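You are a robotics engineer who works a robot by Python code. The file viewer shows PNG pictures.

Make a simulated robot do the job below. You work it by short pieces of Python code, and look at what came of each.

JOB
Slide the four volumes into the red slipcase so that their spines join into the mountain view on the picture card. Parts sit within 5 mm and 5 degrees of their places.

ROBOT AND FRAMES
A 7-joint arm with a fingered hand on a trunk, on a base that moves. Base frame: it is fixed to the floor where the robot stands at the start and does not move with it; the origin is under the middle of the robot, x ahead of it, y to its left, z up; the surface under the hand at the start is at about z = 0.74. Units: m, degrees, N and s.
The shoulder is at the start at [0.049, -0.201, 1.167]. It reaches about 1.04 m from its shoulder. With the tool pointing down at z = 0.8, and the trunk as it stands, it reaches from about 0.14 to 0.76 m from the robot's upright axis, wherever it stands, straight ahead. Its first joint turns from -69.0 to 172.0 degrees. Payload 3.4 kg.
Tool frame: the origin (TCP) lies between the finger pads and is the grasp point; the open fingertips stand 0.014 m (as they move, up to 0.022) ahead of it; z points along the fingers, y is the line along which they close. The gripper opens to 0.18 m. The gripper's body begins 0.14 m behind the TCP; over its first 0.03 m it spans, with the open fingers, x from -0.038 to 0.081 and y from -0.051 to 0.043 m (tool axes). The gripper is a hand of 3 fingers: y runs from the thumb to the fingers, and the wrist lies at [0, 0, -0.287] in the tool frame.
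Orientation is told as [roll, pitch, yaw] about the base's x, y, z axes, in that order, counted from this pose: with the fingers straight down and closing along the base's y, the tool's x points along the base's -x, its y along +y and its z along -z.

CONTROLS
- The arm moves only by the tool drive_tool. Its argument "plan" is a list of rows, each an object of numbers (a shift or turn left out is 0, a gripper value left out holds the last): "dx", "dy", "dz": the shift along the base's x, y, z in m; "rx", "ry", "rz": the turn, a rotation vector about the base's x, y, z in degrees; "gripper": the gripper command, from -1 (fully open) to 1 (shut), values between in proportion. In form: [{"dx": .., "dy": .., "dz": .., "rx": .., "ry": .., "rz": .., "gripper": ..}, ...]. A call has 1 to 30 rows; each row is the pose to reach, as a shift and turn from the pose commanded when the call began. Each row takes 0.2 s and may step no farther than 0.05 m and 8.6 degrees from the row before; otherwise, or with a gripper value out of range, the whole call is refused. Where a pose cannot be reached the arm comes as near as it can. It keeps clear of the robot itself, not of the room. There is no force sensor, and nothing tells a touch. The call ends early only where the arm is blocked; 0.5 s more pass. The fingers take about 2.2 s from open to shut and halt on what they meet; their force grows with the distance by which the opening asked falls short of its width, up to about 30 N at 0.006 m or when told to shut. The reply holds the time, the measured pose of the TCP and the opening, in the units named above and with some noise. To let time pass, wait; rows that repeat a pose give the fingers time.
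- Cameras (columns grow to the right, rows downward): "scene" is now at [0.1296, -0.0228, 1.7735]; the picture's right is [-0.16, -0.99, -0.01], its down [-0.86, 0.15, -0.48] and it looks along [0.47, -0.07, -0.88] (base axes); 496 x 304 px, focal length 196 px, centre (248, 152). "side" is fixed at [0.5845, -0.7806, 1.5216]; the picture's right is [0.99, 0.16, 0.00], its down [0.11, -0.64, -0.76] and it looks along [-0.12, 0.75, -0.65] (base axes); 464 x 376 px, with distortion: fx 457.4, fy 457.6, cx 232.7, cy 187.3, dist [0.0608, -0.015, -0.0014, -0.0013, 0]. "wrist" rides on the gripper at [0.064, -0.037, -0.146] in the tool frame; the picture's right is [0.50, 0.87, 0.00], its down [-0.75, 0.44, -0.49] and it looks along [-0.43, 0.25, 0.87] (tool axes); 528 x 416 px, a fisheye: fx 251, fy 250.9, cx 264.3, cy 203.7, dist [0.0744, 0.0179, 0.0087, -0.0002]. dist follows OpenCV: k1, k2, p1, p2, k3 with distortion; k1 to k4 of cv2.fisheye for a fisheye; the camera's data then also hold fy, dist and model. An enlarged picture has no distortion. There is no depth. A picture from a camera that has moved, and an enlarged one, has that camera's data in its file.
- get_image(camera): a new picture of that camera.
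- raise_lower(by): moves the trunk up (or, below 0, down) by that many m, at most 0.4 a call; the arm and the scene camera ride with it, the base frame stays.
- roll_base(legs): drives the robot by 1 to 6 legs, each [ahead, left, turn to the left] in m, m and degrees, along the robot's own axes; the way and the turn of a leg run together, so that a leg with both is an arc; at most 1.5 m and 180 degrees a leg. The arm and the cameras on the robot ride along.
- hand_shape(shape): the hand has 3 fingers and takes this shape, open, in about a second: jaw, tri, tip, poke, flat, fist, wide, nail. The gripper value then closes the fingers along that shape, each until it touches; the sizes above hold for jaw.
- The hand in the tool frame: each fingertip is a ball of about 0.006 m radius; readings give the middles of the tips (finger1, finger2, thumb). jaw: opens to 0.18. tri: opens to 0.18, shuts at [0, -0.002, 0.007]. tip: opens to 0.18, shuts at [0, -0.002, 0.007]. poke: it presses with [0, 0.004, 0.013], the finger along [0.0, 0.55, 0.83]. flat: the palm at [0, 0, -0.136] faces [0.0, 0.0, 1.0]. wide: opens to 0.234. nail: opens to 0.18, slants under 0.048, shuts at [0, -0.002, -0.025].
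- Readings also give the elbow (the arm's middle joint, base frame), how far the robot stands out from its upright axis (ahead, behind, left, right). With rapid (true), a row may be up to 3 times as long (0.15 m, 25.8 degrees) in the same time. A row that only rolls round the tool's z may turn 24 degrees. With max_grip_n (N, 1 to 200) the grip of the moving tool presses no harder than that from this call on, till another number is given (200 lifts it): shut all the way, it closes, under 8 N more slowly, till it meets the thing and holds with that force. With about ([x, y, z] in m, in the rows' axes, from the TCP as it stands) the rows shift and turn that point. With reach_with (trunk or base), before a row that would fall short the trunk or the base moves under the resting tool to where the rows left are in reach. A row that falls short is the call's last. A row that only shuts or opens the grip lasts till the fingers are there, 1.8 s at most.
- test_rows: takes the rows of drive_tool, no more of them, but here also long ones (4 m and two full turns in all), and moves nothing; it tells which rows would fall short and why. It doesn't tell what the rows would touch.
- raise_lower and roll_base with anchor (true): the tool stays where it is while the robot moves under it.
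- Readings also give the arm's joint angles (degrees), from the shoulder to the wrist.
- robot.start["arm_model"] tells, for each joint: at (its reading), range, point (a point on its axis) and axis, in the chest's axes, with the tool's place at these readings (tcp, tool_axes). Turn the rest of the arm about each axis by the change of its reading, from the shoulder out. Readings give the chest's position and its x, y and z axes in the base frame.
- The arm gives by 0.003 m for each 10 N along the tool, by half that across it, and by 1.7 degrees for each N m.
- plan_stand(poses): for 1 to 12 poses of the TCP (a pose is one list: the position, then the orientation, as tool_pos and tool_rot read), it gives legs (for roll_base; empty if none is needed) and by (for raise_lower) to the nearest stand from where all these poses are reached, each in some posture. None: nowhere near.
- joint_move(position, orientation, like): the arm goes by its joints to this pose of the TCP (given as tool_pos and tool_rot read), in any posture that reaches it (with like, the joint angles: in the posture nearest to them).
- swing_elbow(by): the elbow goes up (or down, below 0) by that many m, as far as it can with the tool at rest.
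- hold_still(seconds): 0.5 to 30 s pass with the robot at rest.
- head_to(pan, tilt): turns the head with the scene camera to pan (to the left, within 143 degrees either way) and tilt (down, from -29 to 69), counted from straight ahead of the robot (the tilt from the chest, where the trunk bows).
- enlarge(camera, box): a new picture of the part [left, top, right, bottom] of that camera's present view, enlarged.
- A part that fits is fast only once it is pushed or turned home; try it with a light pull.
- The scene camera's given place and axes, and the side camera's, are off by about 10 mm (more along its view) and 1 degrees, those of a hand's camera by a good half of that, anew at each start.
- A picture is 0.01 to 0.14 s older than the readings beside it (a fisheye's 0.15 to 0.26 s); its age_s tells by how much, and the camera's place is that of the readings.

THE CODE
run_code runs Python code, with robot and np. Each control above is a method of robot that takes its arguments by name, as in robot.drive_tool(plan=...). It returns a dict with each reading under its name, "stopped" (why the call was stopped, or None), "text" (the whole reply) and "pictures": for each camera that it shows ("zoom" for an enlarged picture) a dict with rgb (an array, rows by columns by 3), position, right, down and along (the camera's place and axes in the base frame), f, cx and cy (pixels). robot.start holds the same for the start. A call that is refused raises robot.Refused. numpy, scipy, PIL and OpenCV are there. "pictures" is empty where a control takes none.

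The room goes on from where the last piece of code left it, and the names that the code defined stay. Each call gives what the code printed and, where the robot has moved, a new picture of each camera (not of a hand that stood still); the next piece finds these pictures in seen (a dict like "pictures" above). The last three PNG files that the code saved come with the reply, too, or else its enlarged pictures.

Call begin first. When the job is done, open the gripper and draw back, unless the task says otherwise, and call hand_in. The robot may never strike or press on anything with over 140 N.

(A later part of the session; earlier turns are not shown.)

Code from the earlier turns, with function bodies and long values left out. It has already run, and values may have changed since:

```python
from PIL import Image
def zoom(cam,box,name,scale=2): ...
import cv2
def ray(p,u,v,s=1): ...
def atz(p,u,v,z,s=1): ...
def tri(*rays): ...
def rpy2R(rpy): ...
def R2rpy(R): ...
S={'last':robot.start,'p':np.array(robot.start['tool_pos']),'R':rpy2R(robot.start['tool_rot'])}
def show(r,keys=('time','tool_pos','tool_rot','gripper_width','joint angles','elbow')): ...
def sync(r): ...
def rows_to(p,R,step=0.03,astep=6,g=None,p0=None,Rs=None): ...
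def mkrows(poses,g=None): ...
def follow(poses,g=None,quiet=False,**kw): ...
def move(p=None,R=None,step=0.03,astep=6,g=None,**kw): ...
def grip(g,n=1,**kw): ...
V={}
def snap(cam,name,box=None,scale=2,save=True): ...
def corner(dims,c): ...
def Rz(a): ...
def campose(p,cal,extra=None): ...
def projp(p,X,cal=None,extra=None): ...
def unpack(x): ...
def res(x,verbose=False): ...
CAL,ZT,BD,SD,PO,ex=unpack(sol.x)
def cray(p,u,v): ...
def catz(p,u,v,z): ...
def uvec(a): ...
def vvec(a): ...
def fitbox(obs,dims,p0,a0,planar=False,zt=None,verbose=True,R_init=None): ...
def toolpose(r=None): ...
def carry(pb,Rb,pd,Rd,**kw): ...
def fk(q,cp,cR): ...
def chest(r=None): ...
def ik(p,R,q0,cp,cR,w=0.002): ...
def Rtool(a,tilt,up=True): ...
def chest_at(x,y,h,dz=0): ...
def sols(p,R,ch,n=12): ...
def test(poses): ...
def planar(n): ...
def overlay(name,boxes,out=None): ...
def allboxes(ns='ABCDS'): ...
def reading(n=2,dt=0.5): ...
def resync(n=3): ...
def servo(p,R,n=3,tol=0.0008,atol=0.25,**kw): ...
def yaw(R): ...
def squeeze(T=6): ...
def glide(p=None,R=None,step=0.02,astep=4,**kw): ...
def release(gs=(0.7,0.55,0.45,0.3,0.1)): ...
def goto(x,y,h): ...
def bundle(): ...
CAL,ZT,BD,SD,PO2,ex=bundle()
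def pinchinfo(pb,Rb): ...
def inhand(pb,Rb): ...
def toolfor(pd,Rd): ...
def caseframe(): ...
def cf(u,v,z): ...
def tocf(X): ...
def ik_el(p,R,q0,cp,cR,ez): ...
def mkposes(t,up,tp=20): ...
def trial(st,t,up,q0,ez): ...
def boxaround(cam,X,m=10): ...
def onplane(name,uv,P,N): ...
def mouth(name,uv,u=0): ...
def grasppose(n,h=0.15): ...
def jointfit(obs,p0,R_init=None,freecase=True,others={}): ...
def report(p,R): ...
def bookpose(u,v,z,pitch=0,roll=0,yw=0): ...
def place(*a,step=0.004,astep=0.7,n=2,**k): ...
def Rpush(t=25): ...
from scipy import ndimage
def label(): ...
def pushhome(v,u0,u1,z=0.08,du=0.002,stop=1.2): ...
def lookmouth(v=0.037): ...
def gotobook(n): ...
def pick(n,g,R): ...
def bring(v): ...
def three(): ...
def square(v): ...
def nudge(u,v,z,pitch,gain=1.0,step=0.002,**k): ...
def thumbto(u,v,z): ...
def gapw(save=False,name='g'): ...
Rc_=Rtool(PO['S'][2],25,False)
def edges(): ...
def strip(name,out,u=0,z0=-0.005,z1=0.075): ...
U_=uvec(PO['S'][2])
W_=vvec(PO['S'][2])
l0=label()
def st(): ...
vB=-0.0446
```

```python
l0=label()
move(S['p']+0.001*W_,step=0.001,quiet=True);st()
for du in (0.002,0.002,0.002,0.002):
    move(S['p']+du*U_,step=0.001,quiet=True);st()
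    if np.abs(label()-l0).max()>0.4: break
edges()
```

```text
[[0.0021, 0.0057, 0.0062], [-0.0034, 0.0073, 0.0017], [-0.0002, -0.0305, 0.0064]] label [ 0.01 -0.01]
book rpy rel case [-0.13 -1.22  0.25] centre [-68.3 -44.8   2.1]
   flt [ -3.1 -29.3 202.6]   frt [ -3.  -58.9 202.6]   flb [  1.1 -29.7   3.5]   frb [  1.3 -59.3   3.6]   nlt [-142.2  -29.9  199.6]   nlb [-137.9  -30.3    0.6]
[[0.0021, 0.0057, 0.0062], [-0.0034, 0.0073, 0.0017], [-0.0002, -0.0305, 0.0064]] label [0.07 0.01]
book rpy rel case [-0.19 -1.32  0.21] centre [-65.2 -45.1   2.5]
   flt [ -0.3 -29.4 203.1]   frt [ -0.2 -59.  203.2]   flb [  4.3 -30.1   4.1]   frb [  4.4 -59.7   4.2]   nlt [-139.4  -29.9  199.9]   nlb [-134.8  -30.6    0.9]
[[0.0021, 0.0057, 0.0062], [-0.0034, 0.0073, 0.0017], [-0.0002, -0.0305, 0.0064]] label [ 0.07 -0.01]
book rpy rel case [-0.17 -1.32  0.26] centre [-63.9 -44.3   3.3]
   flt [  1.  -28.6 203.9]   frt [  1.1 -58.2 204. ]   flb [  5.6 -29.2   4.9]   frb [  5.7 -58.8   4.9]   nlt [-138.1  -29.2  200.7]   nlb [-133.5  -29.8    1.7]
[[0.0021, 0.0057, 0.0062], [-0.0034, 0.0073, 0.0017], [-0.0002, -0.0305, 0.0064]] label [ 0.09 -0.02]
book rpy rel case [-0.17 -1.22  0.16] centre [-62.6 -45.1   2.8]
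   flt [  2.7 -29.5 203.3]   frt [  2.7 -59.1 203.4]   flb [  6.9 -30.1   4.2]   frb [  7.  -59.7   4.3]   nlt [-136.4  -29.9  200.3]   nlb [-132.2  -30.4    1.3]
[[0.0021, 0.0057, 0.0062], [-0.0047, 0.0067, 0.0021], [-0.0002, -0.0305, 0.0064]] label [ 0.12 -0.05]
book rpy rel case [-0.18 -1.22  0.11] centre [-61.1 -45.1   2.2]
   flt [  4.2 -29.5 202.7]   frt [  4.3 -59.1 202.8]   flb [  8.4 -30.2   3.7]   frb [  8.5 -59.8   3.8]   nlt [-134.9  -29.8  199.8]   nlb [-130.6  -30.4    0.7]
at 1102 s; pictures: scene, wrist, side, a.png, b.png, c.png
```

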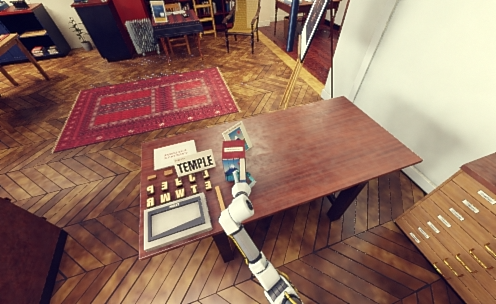

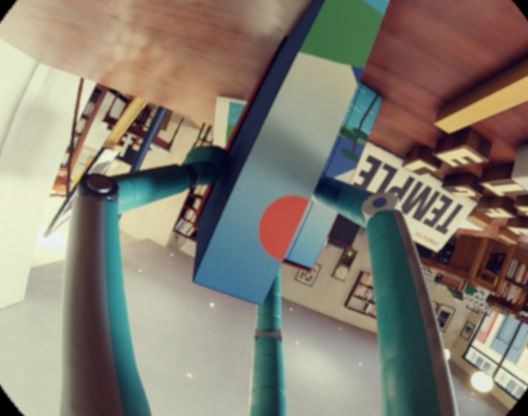

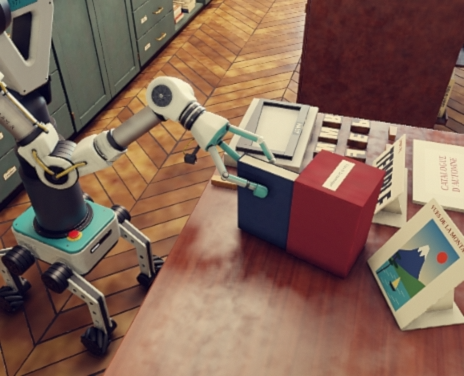

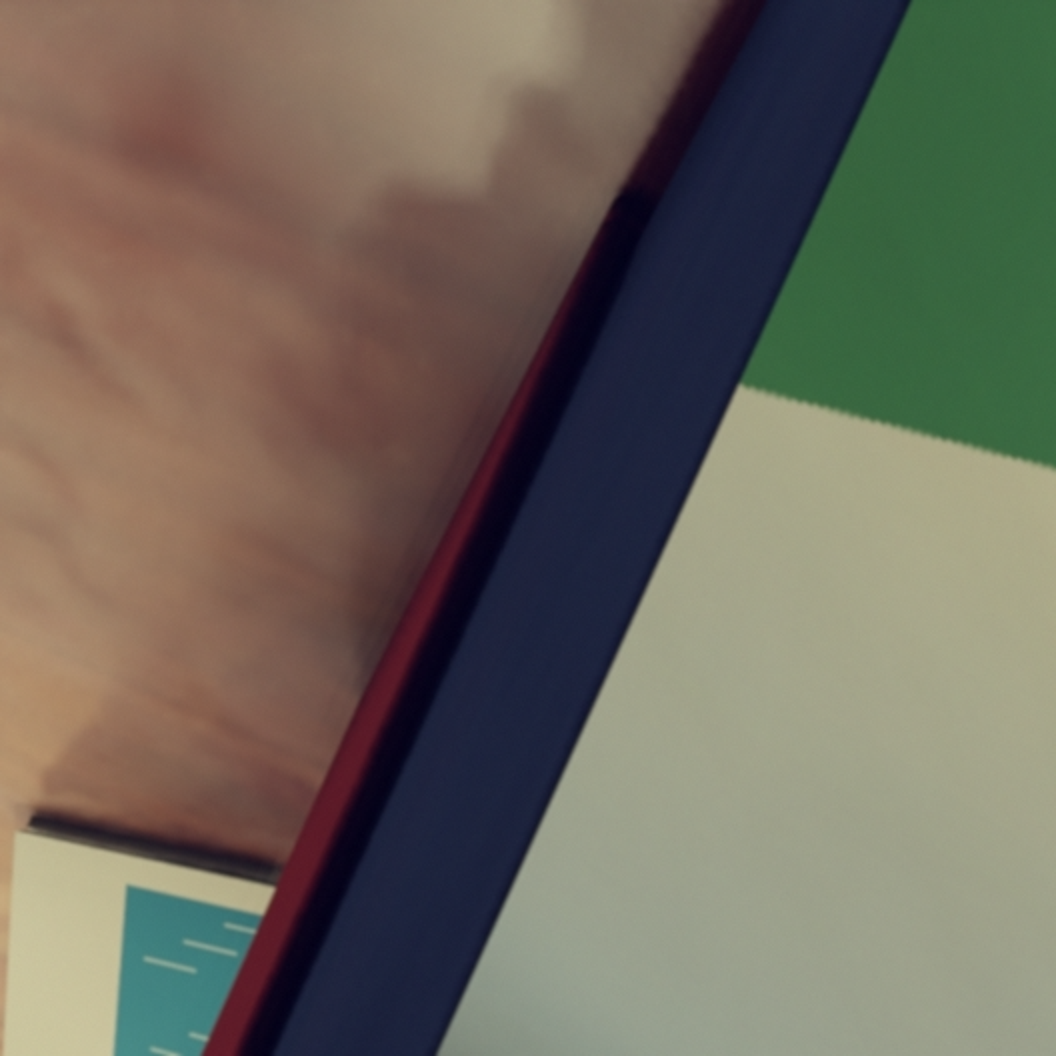

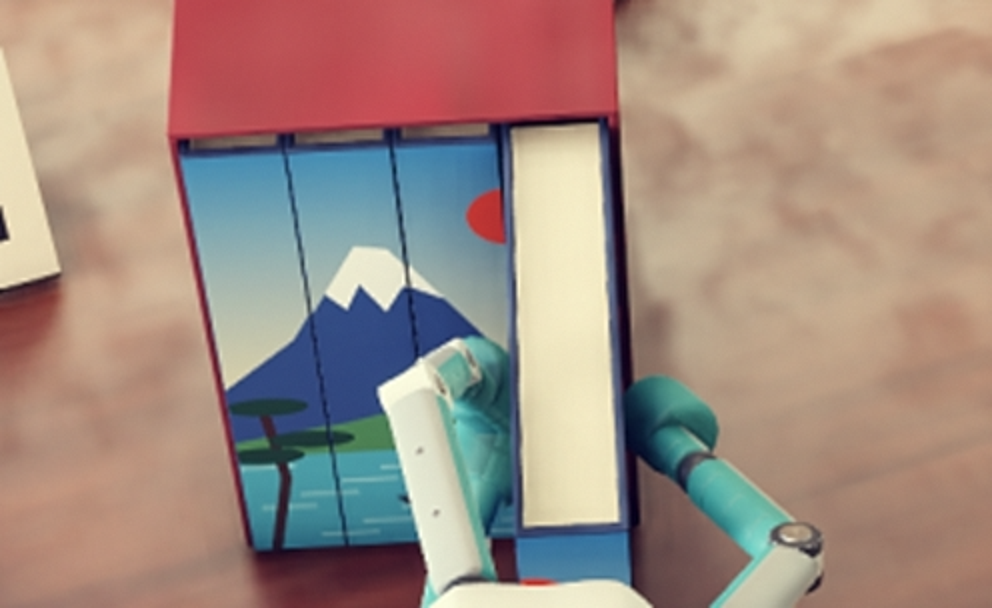

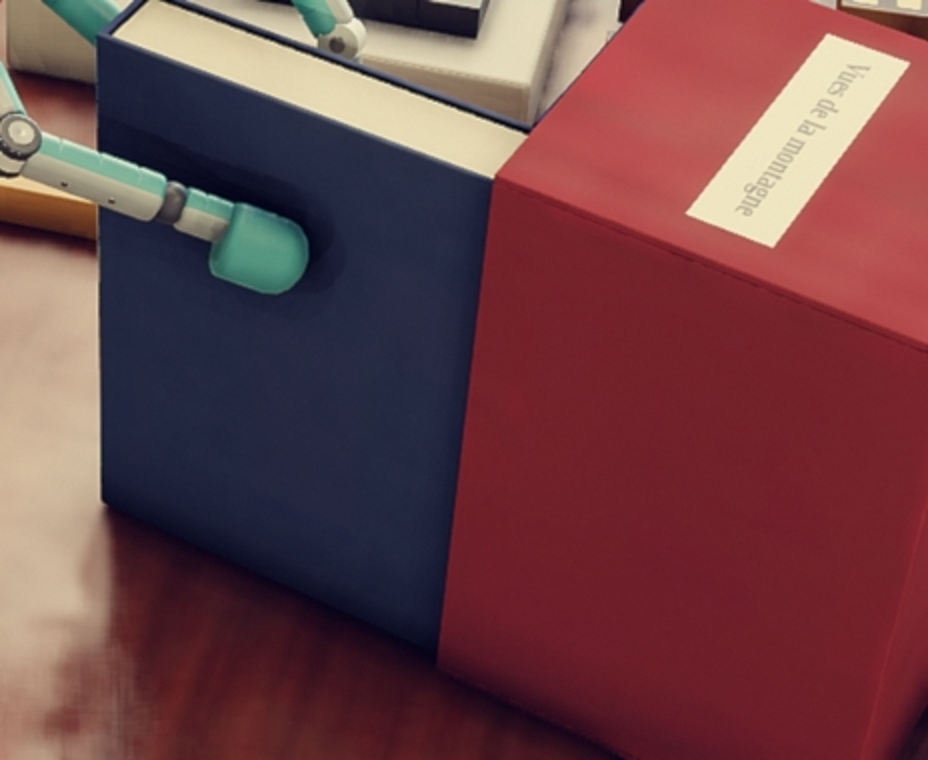

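```python
for u in (0.016,0.023,0.030):
    nudge(u,-0.0444,0.0037,-0.8,step=0.0015);d=label()-l0;print(d.round(2))
    if np.abs(d).max()>0.8: break
three()
```

```text
[[0.0021, 0.0057, 0.0062], [-0.0034, 0.0069, 0.0016], [-0.0002, -0.0305, 0.0064]]
book rpy rel case [ 0.16 -0.95 -0.07] centre [-50.9 -44.3   3.6]
   flt [ 15.3 -30.2 203.8]   frt [ 15.3 -59.8 203.7]   flb [ 18.6 -29.6   4.8]   frb [ 18.6 -59.2   4.7]   nlt [-123.7  -30.   201.5]   nlb [-120.4  -29.5    2.4]
[ 0.13 -0.02]
[[0.0021, 0.0057, 0.0062], [-0.0034, 0.0069, 0.0016], [-0.0002, -0.0305, 0.0064]]
book rpy rel case [ 0.11 -0.95  0.04] centre [-47.6 -43.3   3.6]
   flt [ 18.6 -28.8 203.8]   frt [ 18.6 -58.4 203.8]   flb [ 21.9 -28.4   4.8]   frb [ 21.9 -58.    4.7]   nlt [-120.5  -28.9  201.5]   nlb [-117.2  -28.5    2.5]
[ 0.16 -0.06]
[[0.0021, 0.0057, 0.0062], [-0.0034, 0.0069, 0.0016], [-0.0002, -0.0305, 0.0064]]
book rpy rel case [-0.28 -0.3   0.23] centre [-41.9 -44.7   2.5]
   flt [ 26.6 -28.6 201.9]   frt [ 26.7 -58.2 202. ]   flb [ 27.6 -29.6   2.8]   frb [ 27.7 -59.2   2.9]   nlt [-112.5  -29.2  201.2]   nlb [-111.5  -30.2    2.1]
[ 0.19 -0.05]
at 1121 s; pictures: scene, wrist, side, a.png, b.png, c.png
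```

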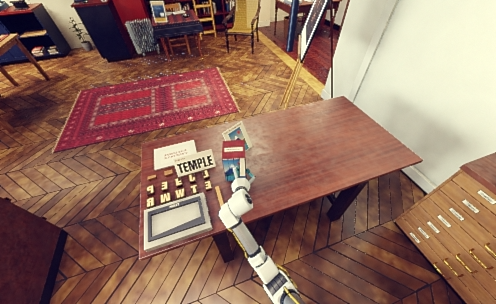

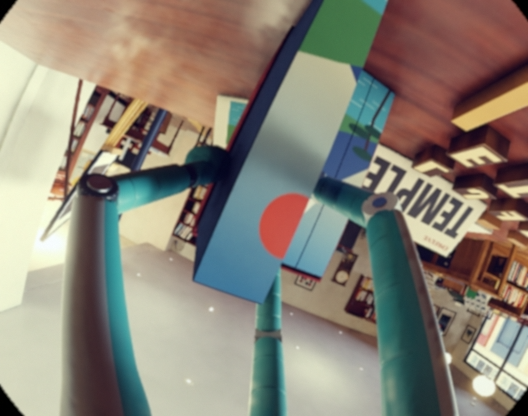

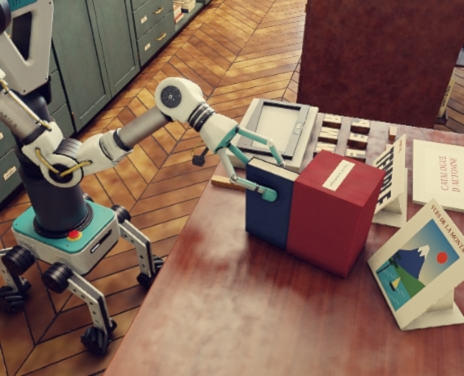

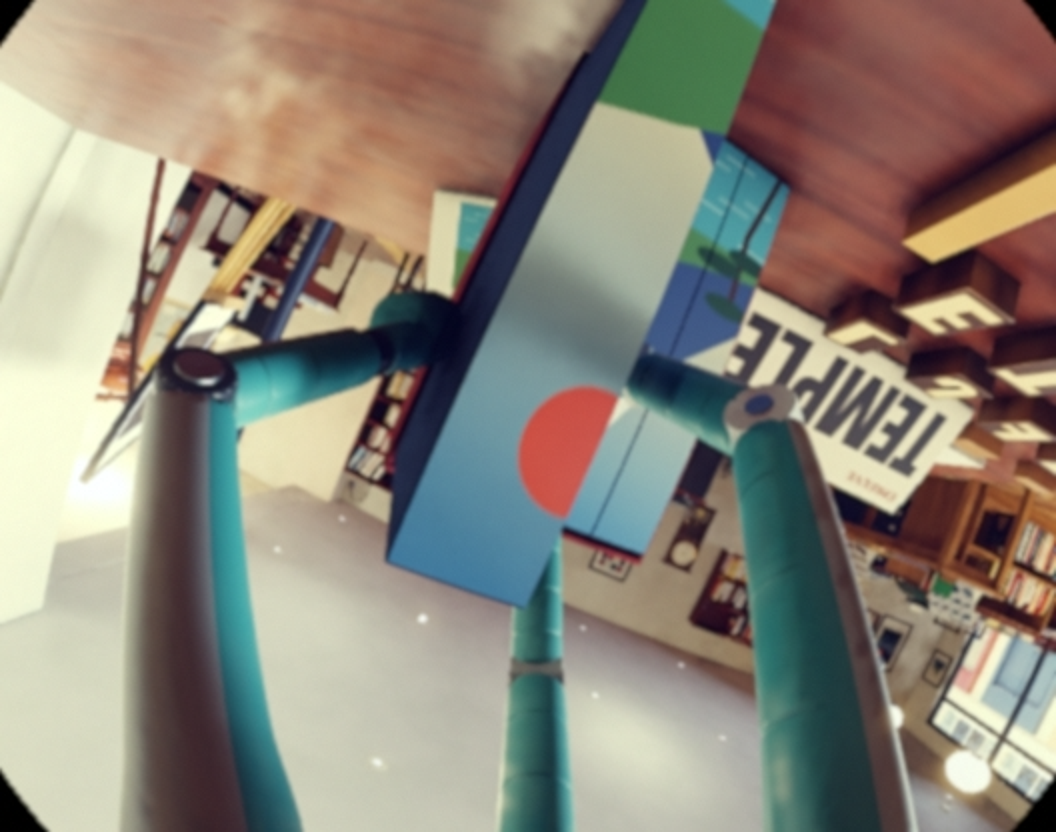

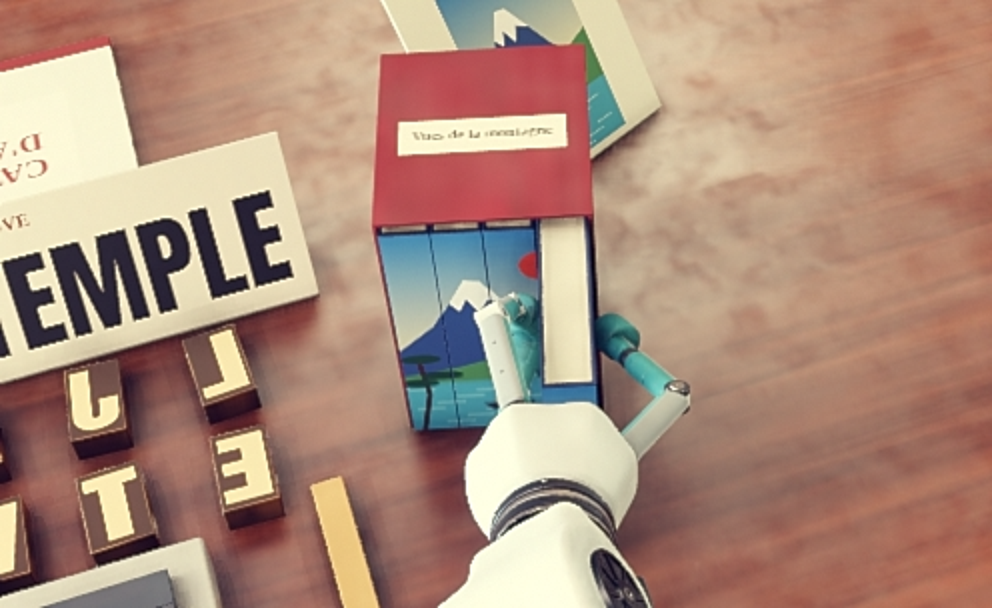

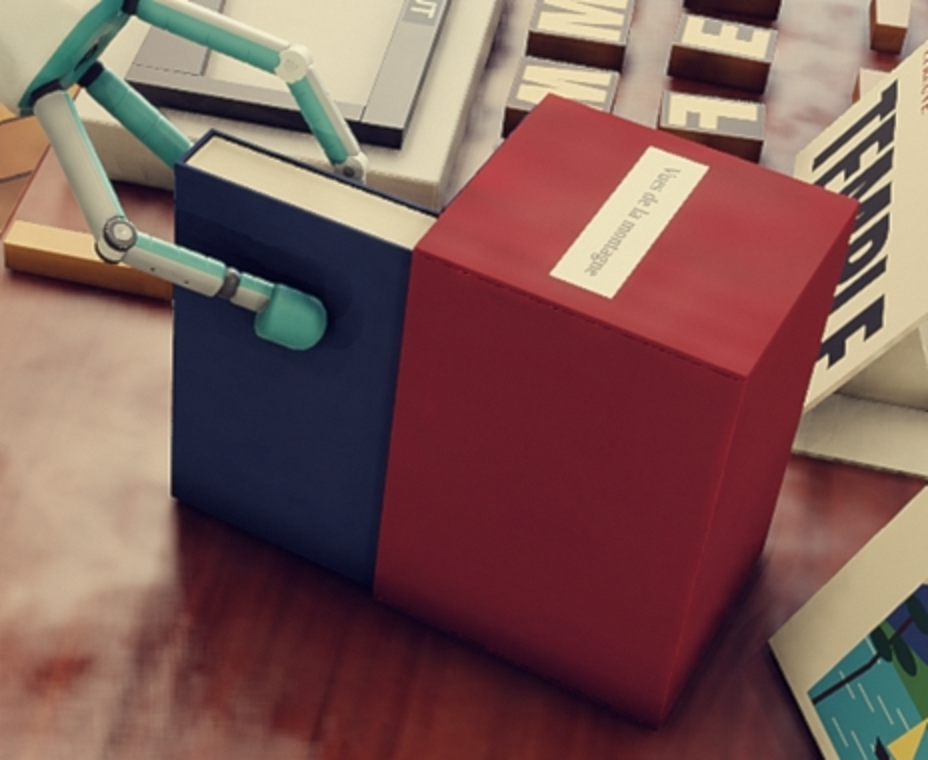

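```python
release((0.7,0.55,0.45,0.35));r=grip(0.25);print((label()-l0).round(2))
r=glide(S['p']-0.125*U_,step=0.012)
r=grip(0.9)
vB=-0.0440
test([(cf(-0.155,vB,0.13),Rpush()),(cf(-0.135,vB,0.08),Rpush()),(cf(-0.015,vB,0.08),Rpush())])
print(tocf(S['p']),(label()-l0).round(2))
three()
```

```text
grip 0.0309 [[0.0021, 0.0057, 0.0062], [-0.0042, 0.0081, 0.0017], [-0.0009, -0.0304, 0.006]] None
grip 0.0356 [[0.007, 0.0091, 0.0063], [-0.0077, 0.0099, 0.0031], [-0.0004, -0.031, 0.0069]] None
grip 0.0498 [[0.0273, 0.0164, 0.0082], [-0.0268, 0.0162, 0.0074], [0.0, -0.0317, 0.0081]] None
grip 0.0594 [[0.0315, 0.0177, 0.0074], [-0.0312, 0.0182, 0.0065], [-0.0007, -0.0356, 0.0068]] None
grip 0.067 [[0.0349, 0.0201, 0.0069], [-0.0335, 0.0197, 0.0074], [-0.0002, -0.0396, 0.0069]] None
[0.14 0.04]
time: 1130.0 | tool_pos: [0.4537, 0.0301, 0.8954] | tool_rot: [6.1, -63.0, -29.9] | gripper_width: 0.0671 | joint angles: [20.1, -7.8, -33.8, 116.7, -36.0, -78.6, -56.8] | elbow: [-0.0482, 0.1044, 0.7825] | stopped: None
grip 0.0088 [[0.0078, 0.0041, 0.0074], [-0.0083, 0.0054, 0.0073], [-0.0001, -0.0108, 0.0068]] None
every row is in reach
fingertips at the last pose, as now bent (base frame): [[0.601, -0.041, 0.819], [0.595, -0.056, 0.82], [0.592, -0.046, 0.806]]
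[-0.1717 -0.0324  0.155 ] [0.14 0.05]
at 1131 s; pictures: scene, wrist, side, a.png, b.png, c.png
```

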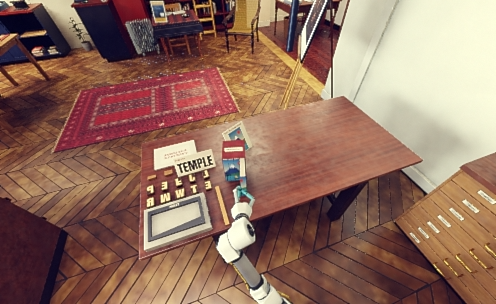

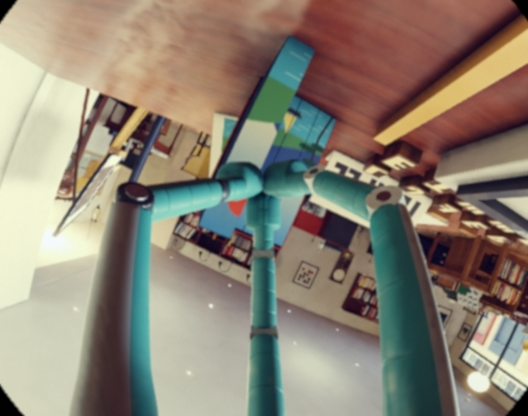

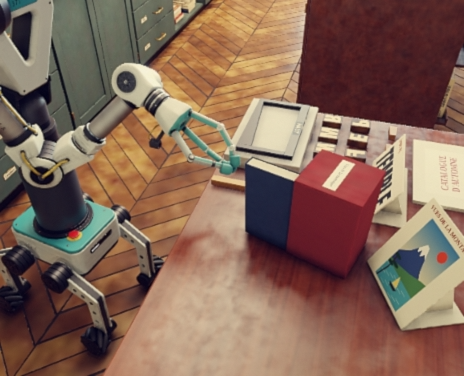

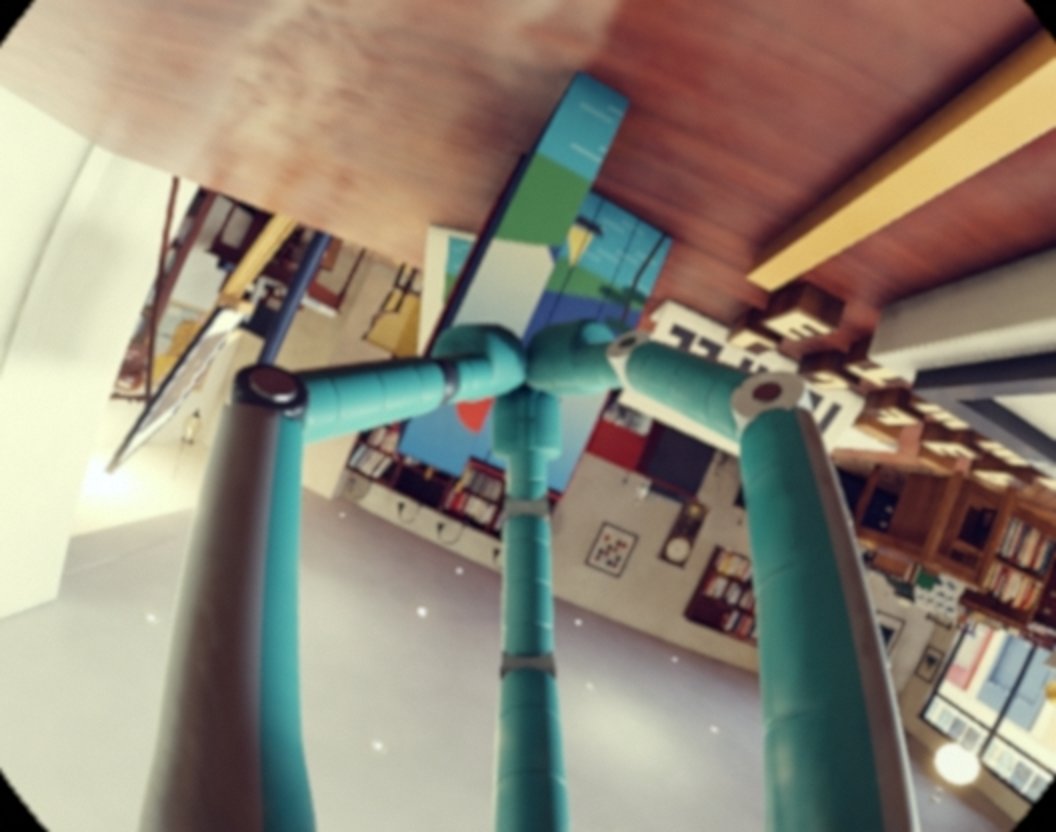

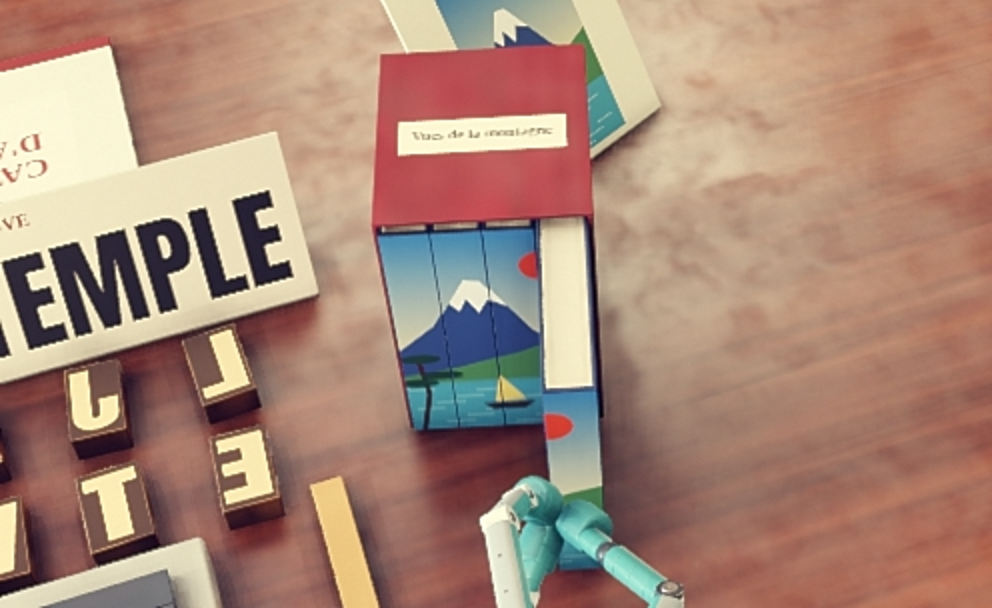

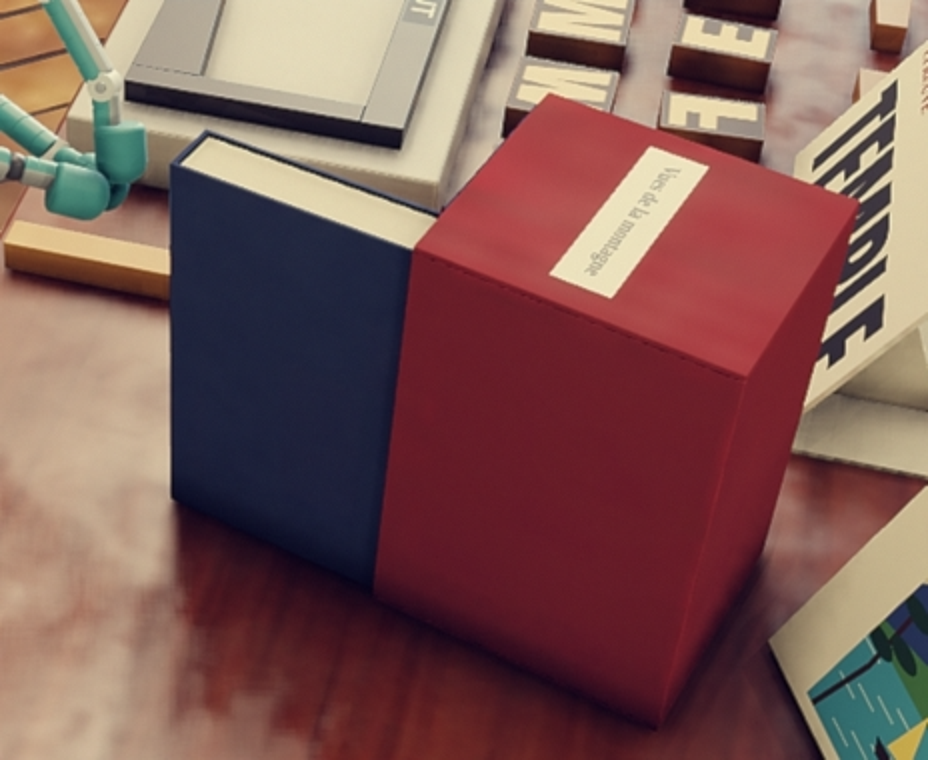

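```python
r=glide(cf(-0.155,vB,0.13),Rpush(),astep=7)
r=servo(cf(-0.135,vB,0.08),Rpush())
l0=label()
for u in (-0.11,-0.08,-0.055,-0.03):
    r=glide(cf(u,vB,0.08),step=0.003);d=label()-l0;print(u,d.round(2))
    if np.abs(d).max()>1.0: break
three()
```

```text
time: 1135.7 | tool_pos: [0.4636, 0.013, 0.8684] | tool_rot: [65.0, -0.2, -113.8] | gripper_width: 0.0094 | joint angles: [15.8, -11.4, -28.3, 113.2, -38.7, -68.4, 27.6] | elbow: [-0.0663, 0.1319, 0.7814] | stopped: None
time: 1139.2 | tool_pos: [0.4819, 0.005, 0.8206] | tool_rot: [64.9, 0.0, -114.4] | gripper_width: 0.0094 | joint angles: [14.9, -9.7, -26.8, 105.9, -39.7, -61.0, 33.1] | elbow: [-0.075, 0.1197, 0.7796] | stopped: None
time: 1142.3 | tool_pos: [0.5047, -0.0048, 0.8215] | tool_rot: [65.0, 0.0, -114.4] | gripper_width: 0.0095 | joint angles: [18.0, -9.8, -25.3, 102.4, -38.2, -60.1, 33.1] | elbow: [-0.0581, 0.1149, 0.7798] | stopped: None
-0.11 [ 0.1  -0.07]
time: 1145.8 | tool_pos: [0.5302, -0.0163, 0.8204] | tool_rot: [64.9, 0.0, -114.4] | gripper_width: 0.0097 | joint angles: [21.9, -9.8, -23.6, 97.8, -36.6, -58.8, 33.3] | elbow: [-0.0317, 0.1071, 0.7894] | stopped: None
-0.08 [ 0.12 -0.08]
time: 1148.8 | tool_pos: [0.5525, -0.0271, 0.8212] | tool_rot: [65.0, 0.1, -114.2] | gripper_width: 0.0094 | joint angles: [25.1, -9.8, -22.4, 93.5, -35.4, -57.2, 33.7] | elbow: [-0.0129, 0.0955, 0.7953] | stopped: None
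-0.055 [ 0.16 -0.07]
time: 1152.0 | tool_pos: [0.5753, -0.0385, 0.821] | tool_rot: [64.9, 0.0, -114.4] | gripper_width: 0.0093 | joint angles: [28.5, -9.2, -21.7, 89.0, -34.3, -55.9, 34.8] | elbow: [0.0063, 0.0927, 0.8027] | stopped: None
-0.03 [ 0.23 -0.1 ]
at 1152 s; pictures: scene, wrist, side, a.png, b.png, c.png
```

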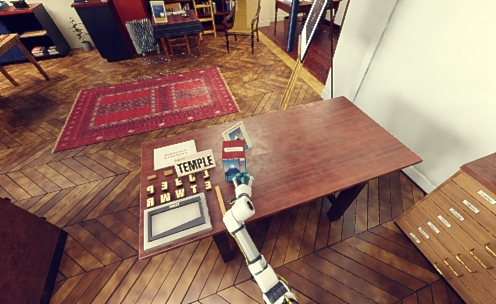

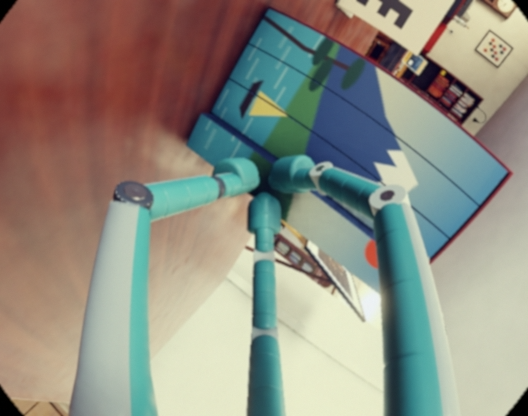

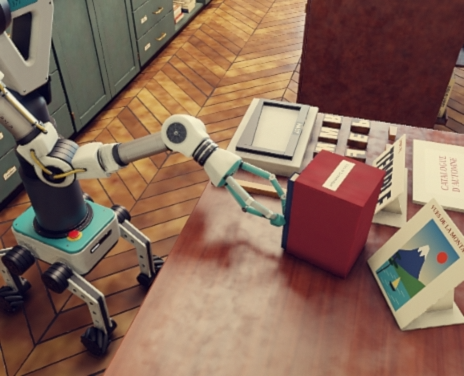

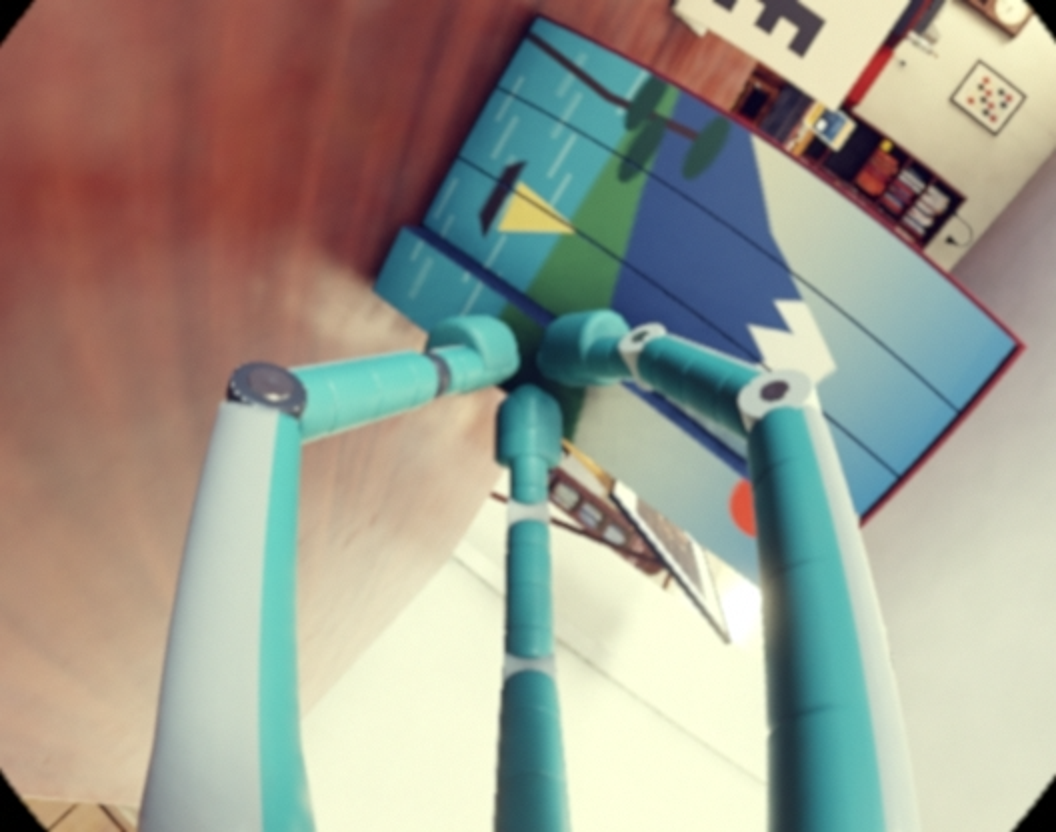

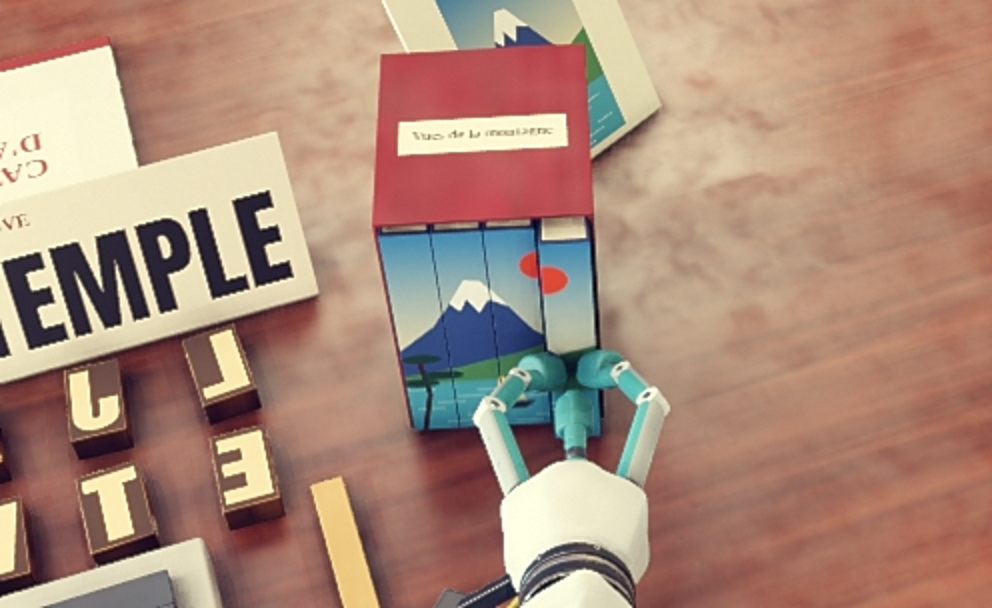

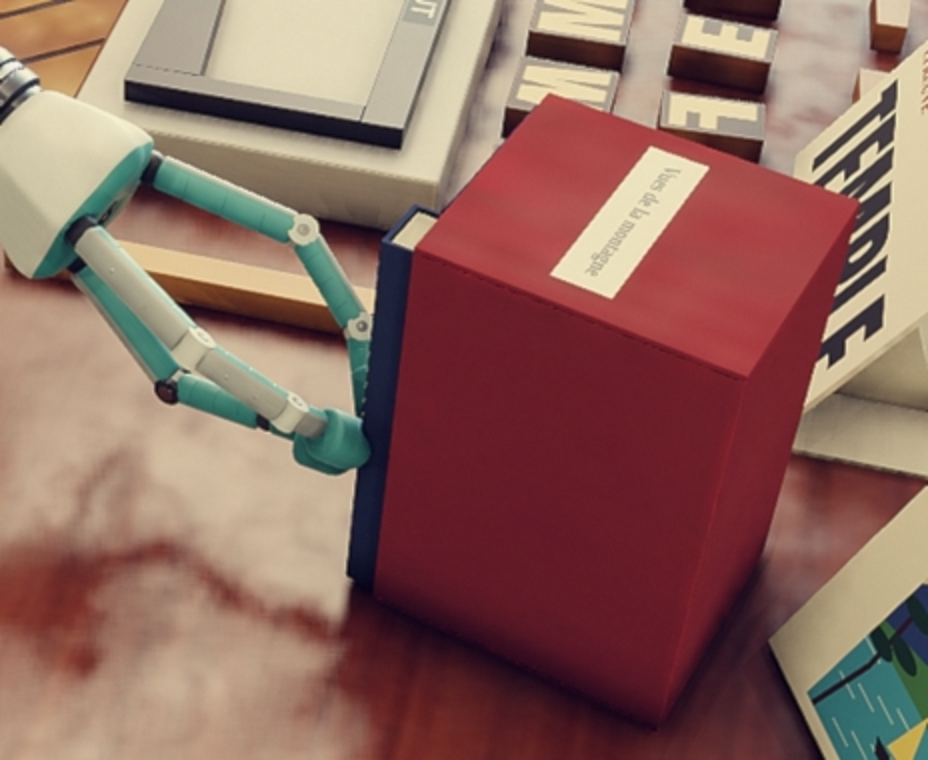

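```python
pushhome(vB,-0.03,-0.009,du=0.0015,stop=0.45)
r=glide(cf(-0.10,vB,0.11),step=0.012)
lookmouth(0.02)
```

```text
label [66.0202 -0.7729]
-28.5 [-29.4 -44.8  80.5] [0.01 0.  ]
-27.0 [-28.5 -44.7  79.4] [0.01 0.01]
-25.5 [-25.9 -44.5  79. ] [0.01 0.03]
-24.0 [-25.1 -45.4  80. ] [0.02 0.  ]
-22.5 [-23.5 -45.   79. ] [0.03 0.  ]
-21.0 [-22.3 -44.2  79.9] [0.03 0.03]
-19.5 [-20.9 -43.5  79. ] [0.04 0.03]
-18.0 [-20.  -43.4  79.6] [ 0.09 -0.  ]
-16.5 [-18.5 -43.2  80.2] [0.13 0.02]
-15.0 [-19.  -43.8  81. ] [ 0.87 -0.17]
time: 1162.0 | tool_pos: [0.5127, -0.0086, 0.8491] | tool_rot: [65.0, 0.0, -114.4] | gripper_width: 0.0093 | joint angles: [21.4, -10.5, -25.0, 103.3, -36.3, -63.7, 30.6] | elbow: [-0.0309, 0.1128, 0.7881] | stopped: None
time: 1164.2 | tool_pos: [0.5388, 0.0491, 0.8596] | tool_rot: [64.9, 0.5, -114.5] | gripper_width: 0.0093 | joint angles: [26.9, -9.8, -33.8, 97.0, -38.9, -68.4, 41.2] | elbow: [-0.0044, 0.1014, 0.7994] | stopped: None
time: 1168.7 | tool_pos: [0.5394, 0.0499, 0.86] | tool_rot: [0.8, -64.8, -25.2] | gripper_width: 0.0093 | joint angles: [41.3, 9.7, -56.4, 99.6, -24.0, -81.0, -25.9] | elbow: [0.0369, -0.0363, 0.8373] | stopped: None
grip 0.1632 [[0.0748, 0.0442, 0.0071], [-0.0739, 0.0437, 0.0077], [-0.0003, -0.087, 0.0067]] None
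at 1173 s; pictures: scene, wrist, side, a.png, b.png, c.png
```

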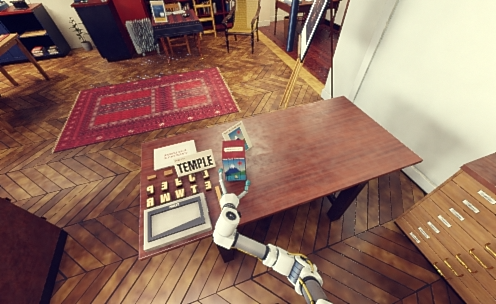

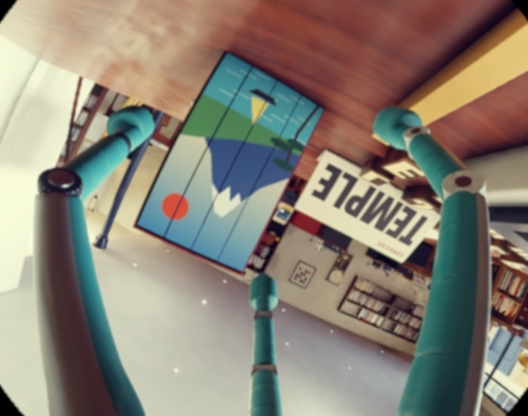

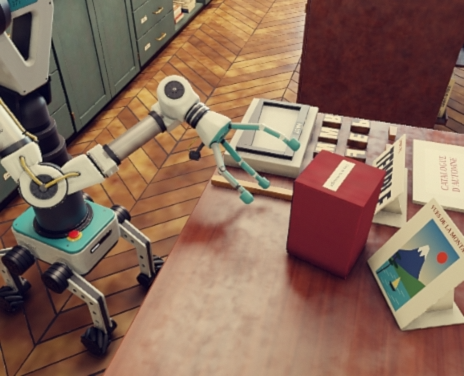

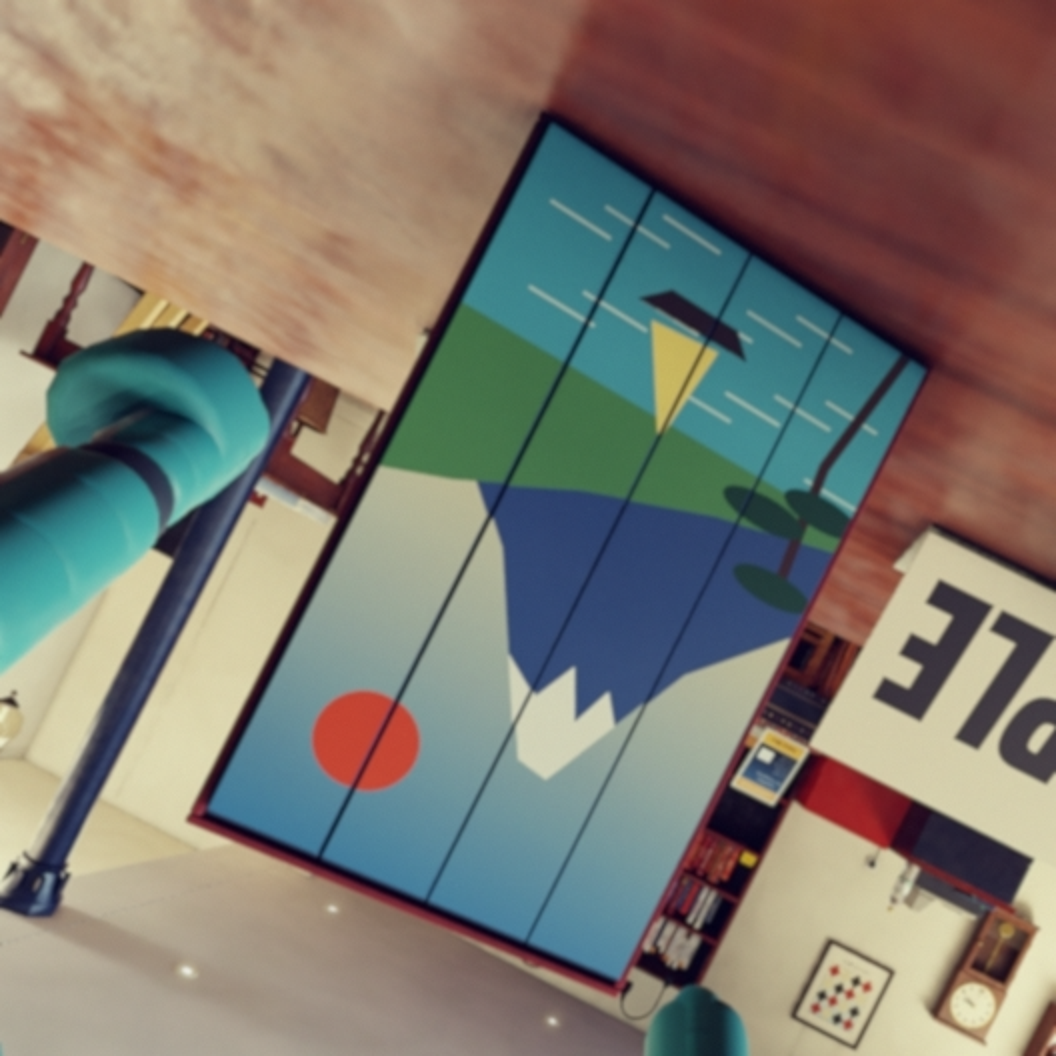

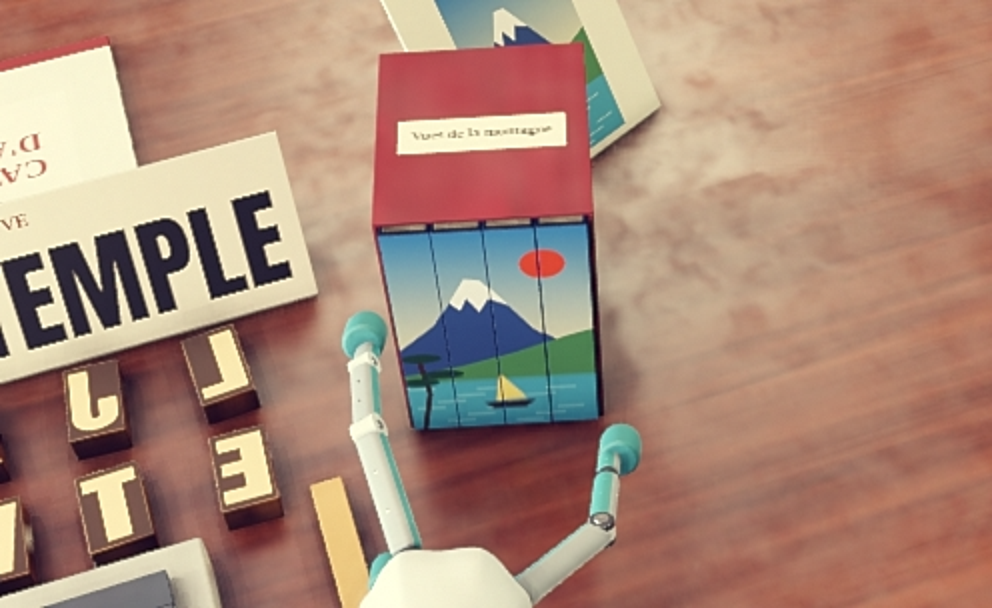

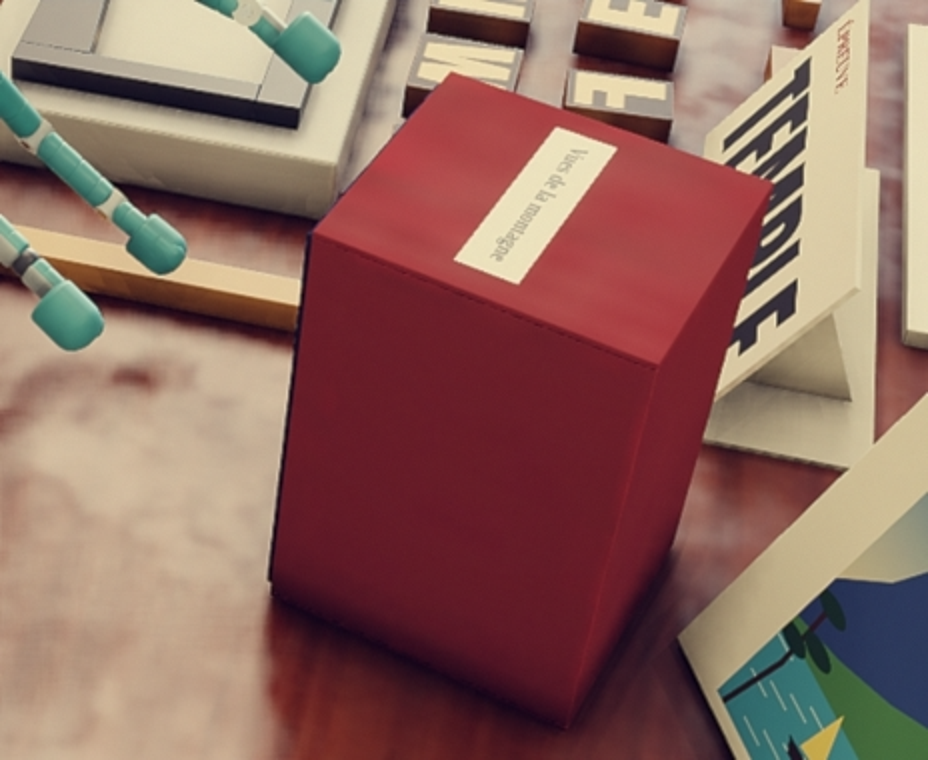

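```python
test([(cf(-0.16,0.0,0.20),Rc_),(cf(-0.2,-0.10,0.28),Rc_)])
r=glide(cf(-0.16,0.0,0.20),Rc_,step=0.02)
r=glide(cf(-0.2,-0.10,0.28),Rc_,step=0.02)
r=grip(-1)
r=robot.hold_still(seconds=3);show(r)
snap('side','a',[360,190,464,335]);snap('scene','b',[210,115,260,188])
p=snap('side','n',save=False)
s0=robot.start['pictures']['side']['rgb']
im=np.concatenate([s0[70:345,170:464],p['rgb'][70:345,170:464]],1)
Image.fromarray(im).resize((im.shape[1]*2,im.shape[0]*2),Image.BICUBIC).save('c.png')
```

```text
every row is in reach
fingertips at the last pose, as now bent (base frame): [[0.395, 0.029, 0.95], [0.452, 0.004, 1.086], [0.369, -0.102, 1.018]]
time: 1175.1 | tool_pos: [0.4764, 0.0539, 0.9409] | tool_rot: [0.1, -65.2, -24.5] | gripper_width: 0.1633 | joint angles: [42.4, 10.2, -55.7, 115.9, -22.7, -95.6, -33.3] | elbow: [0.0395, -0.041, 0.8428] | stopped: None
time: 1177.7 | tool_pos: [0.4006, -0.0204, 1.0201] | tool_rot: [0.1, -65.2, -24.5] | gripper_width: 0.1633 | joint angles: [43.9, 17.6, -46.7, 134.8, -14.3, -107.6, -42.0] | elbow: [0.0297, -0.093, 0.8571] | stopped: None
grip 0.1799 [[0.0828, 0.0479, 0.0072], [-0.0833, 0.0472, 0.0077], [-0.0001, -0.0965, 0.0068]] None
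time: 1181.3 | tool_pos: [0.4006, -0.0204, 1.0202] | tool_rot: [0.1, -65.2, -24.5] | gripper_width: 0.1799 | joint angles: [43.9, 17.5, -46.7, 134.7, -14.3, -107.6, -42.0] | elbow: [0.0278, -0.0945, 0.8602] | stopped: None
at 1181 s; pictures: scene, wrist, side, a.png, b.png, c.png
```

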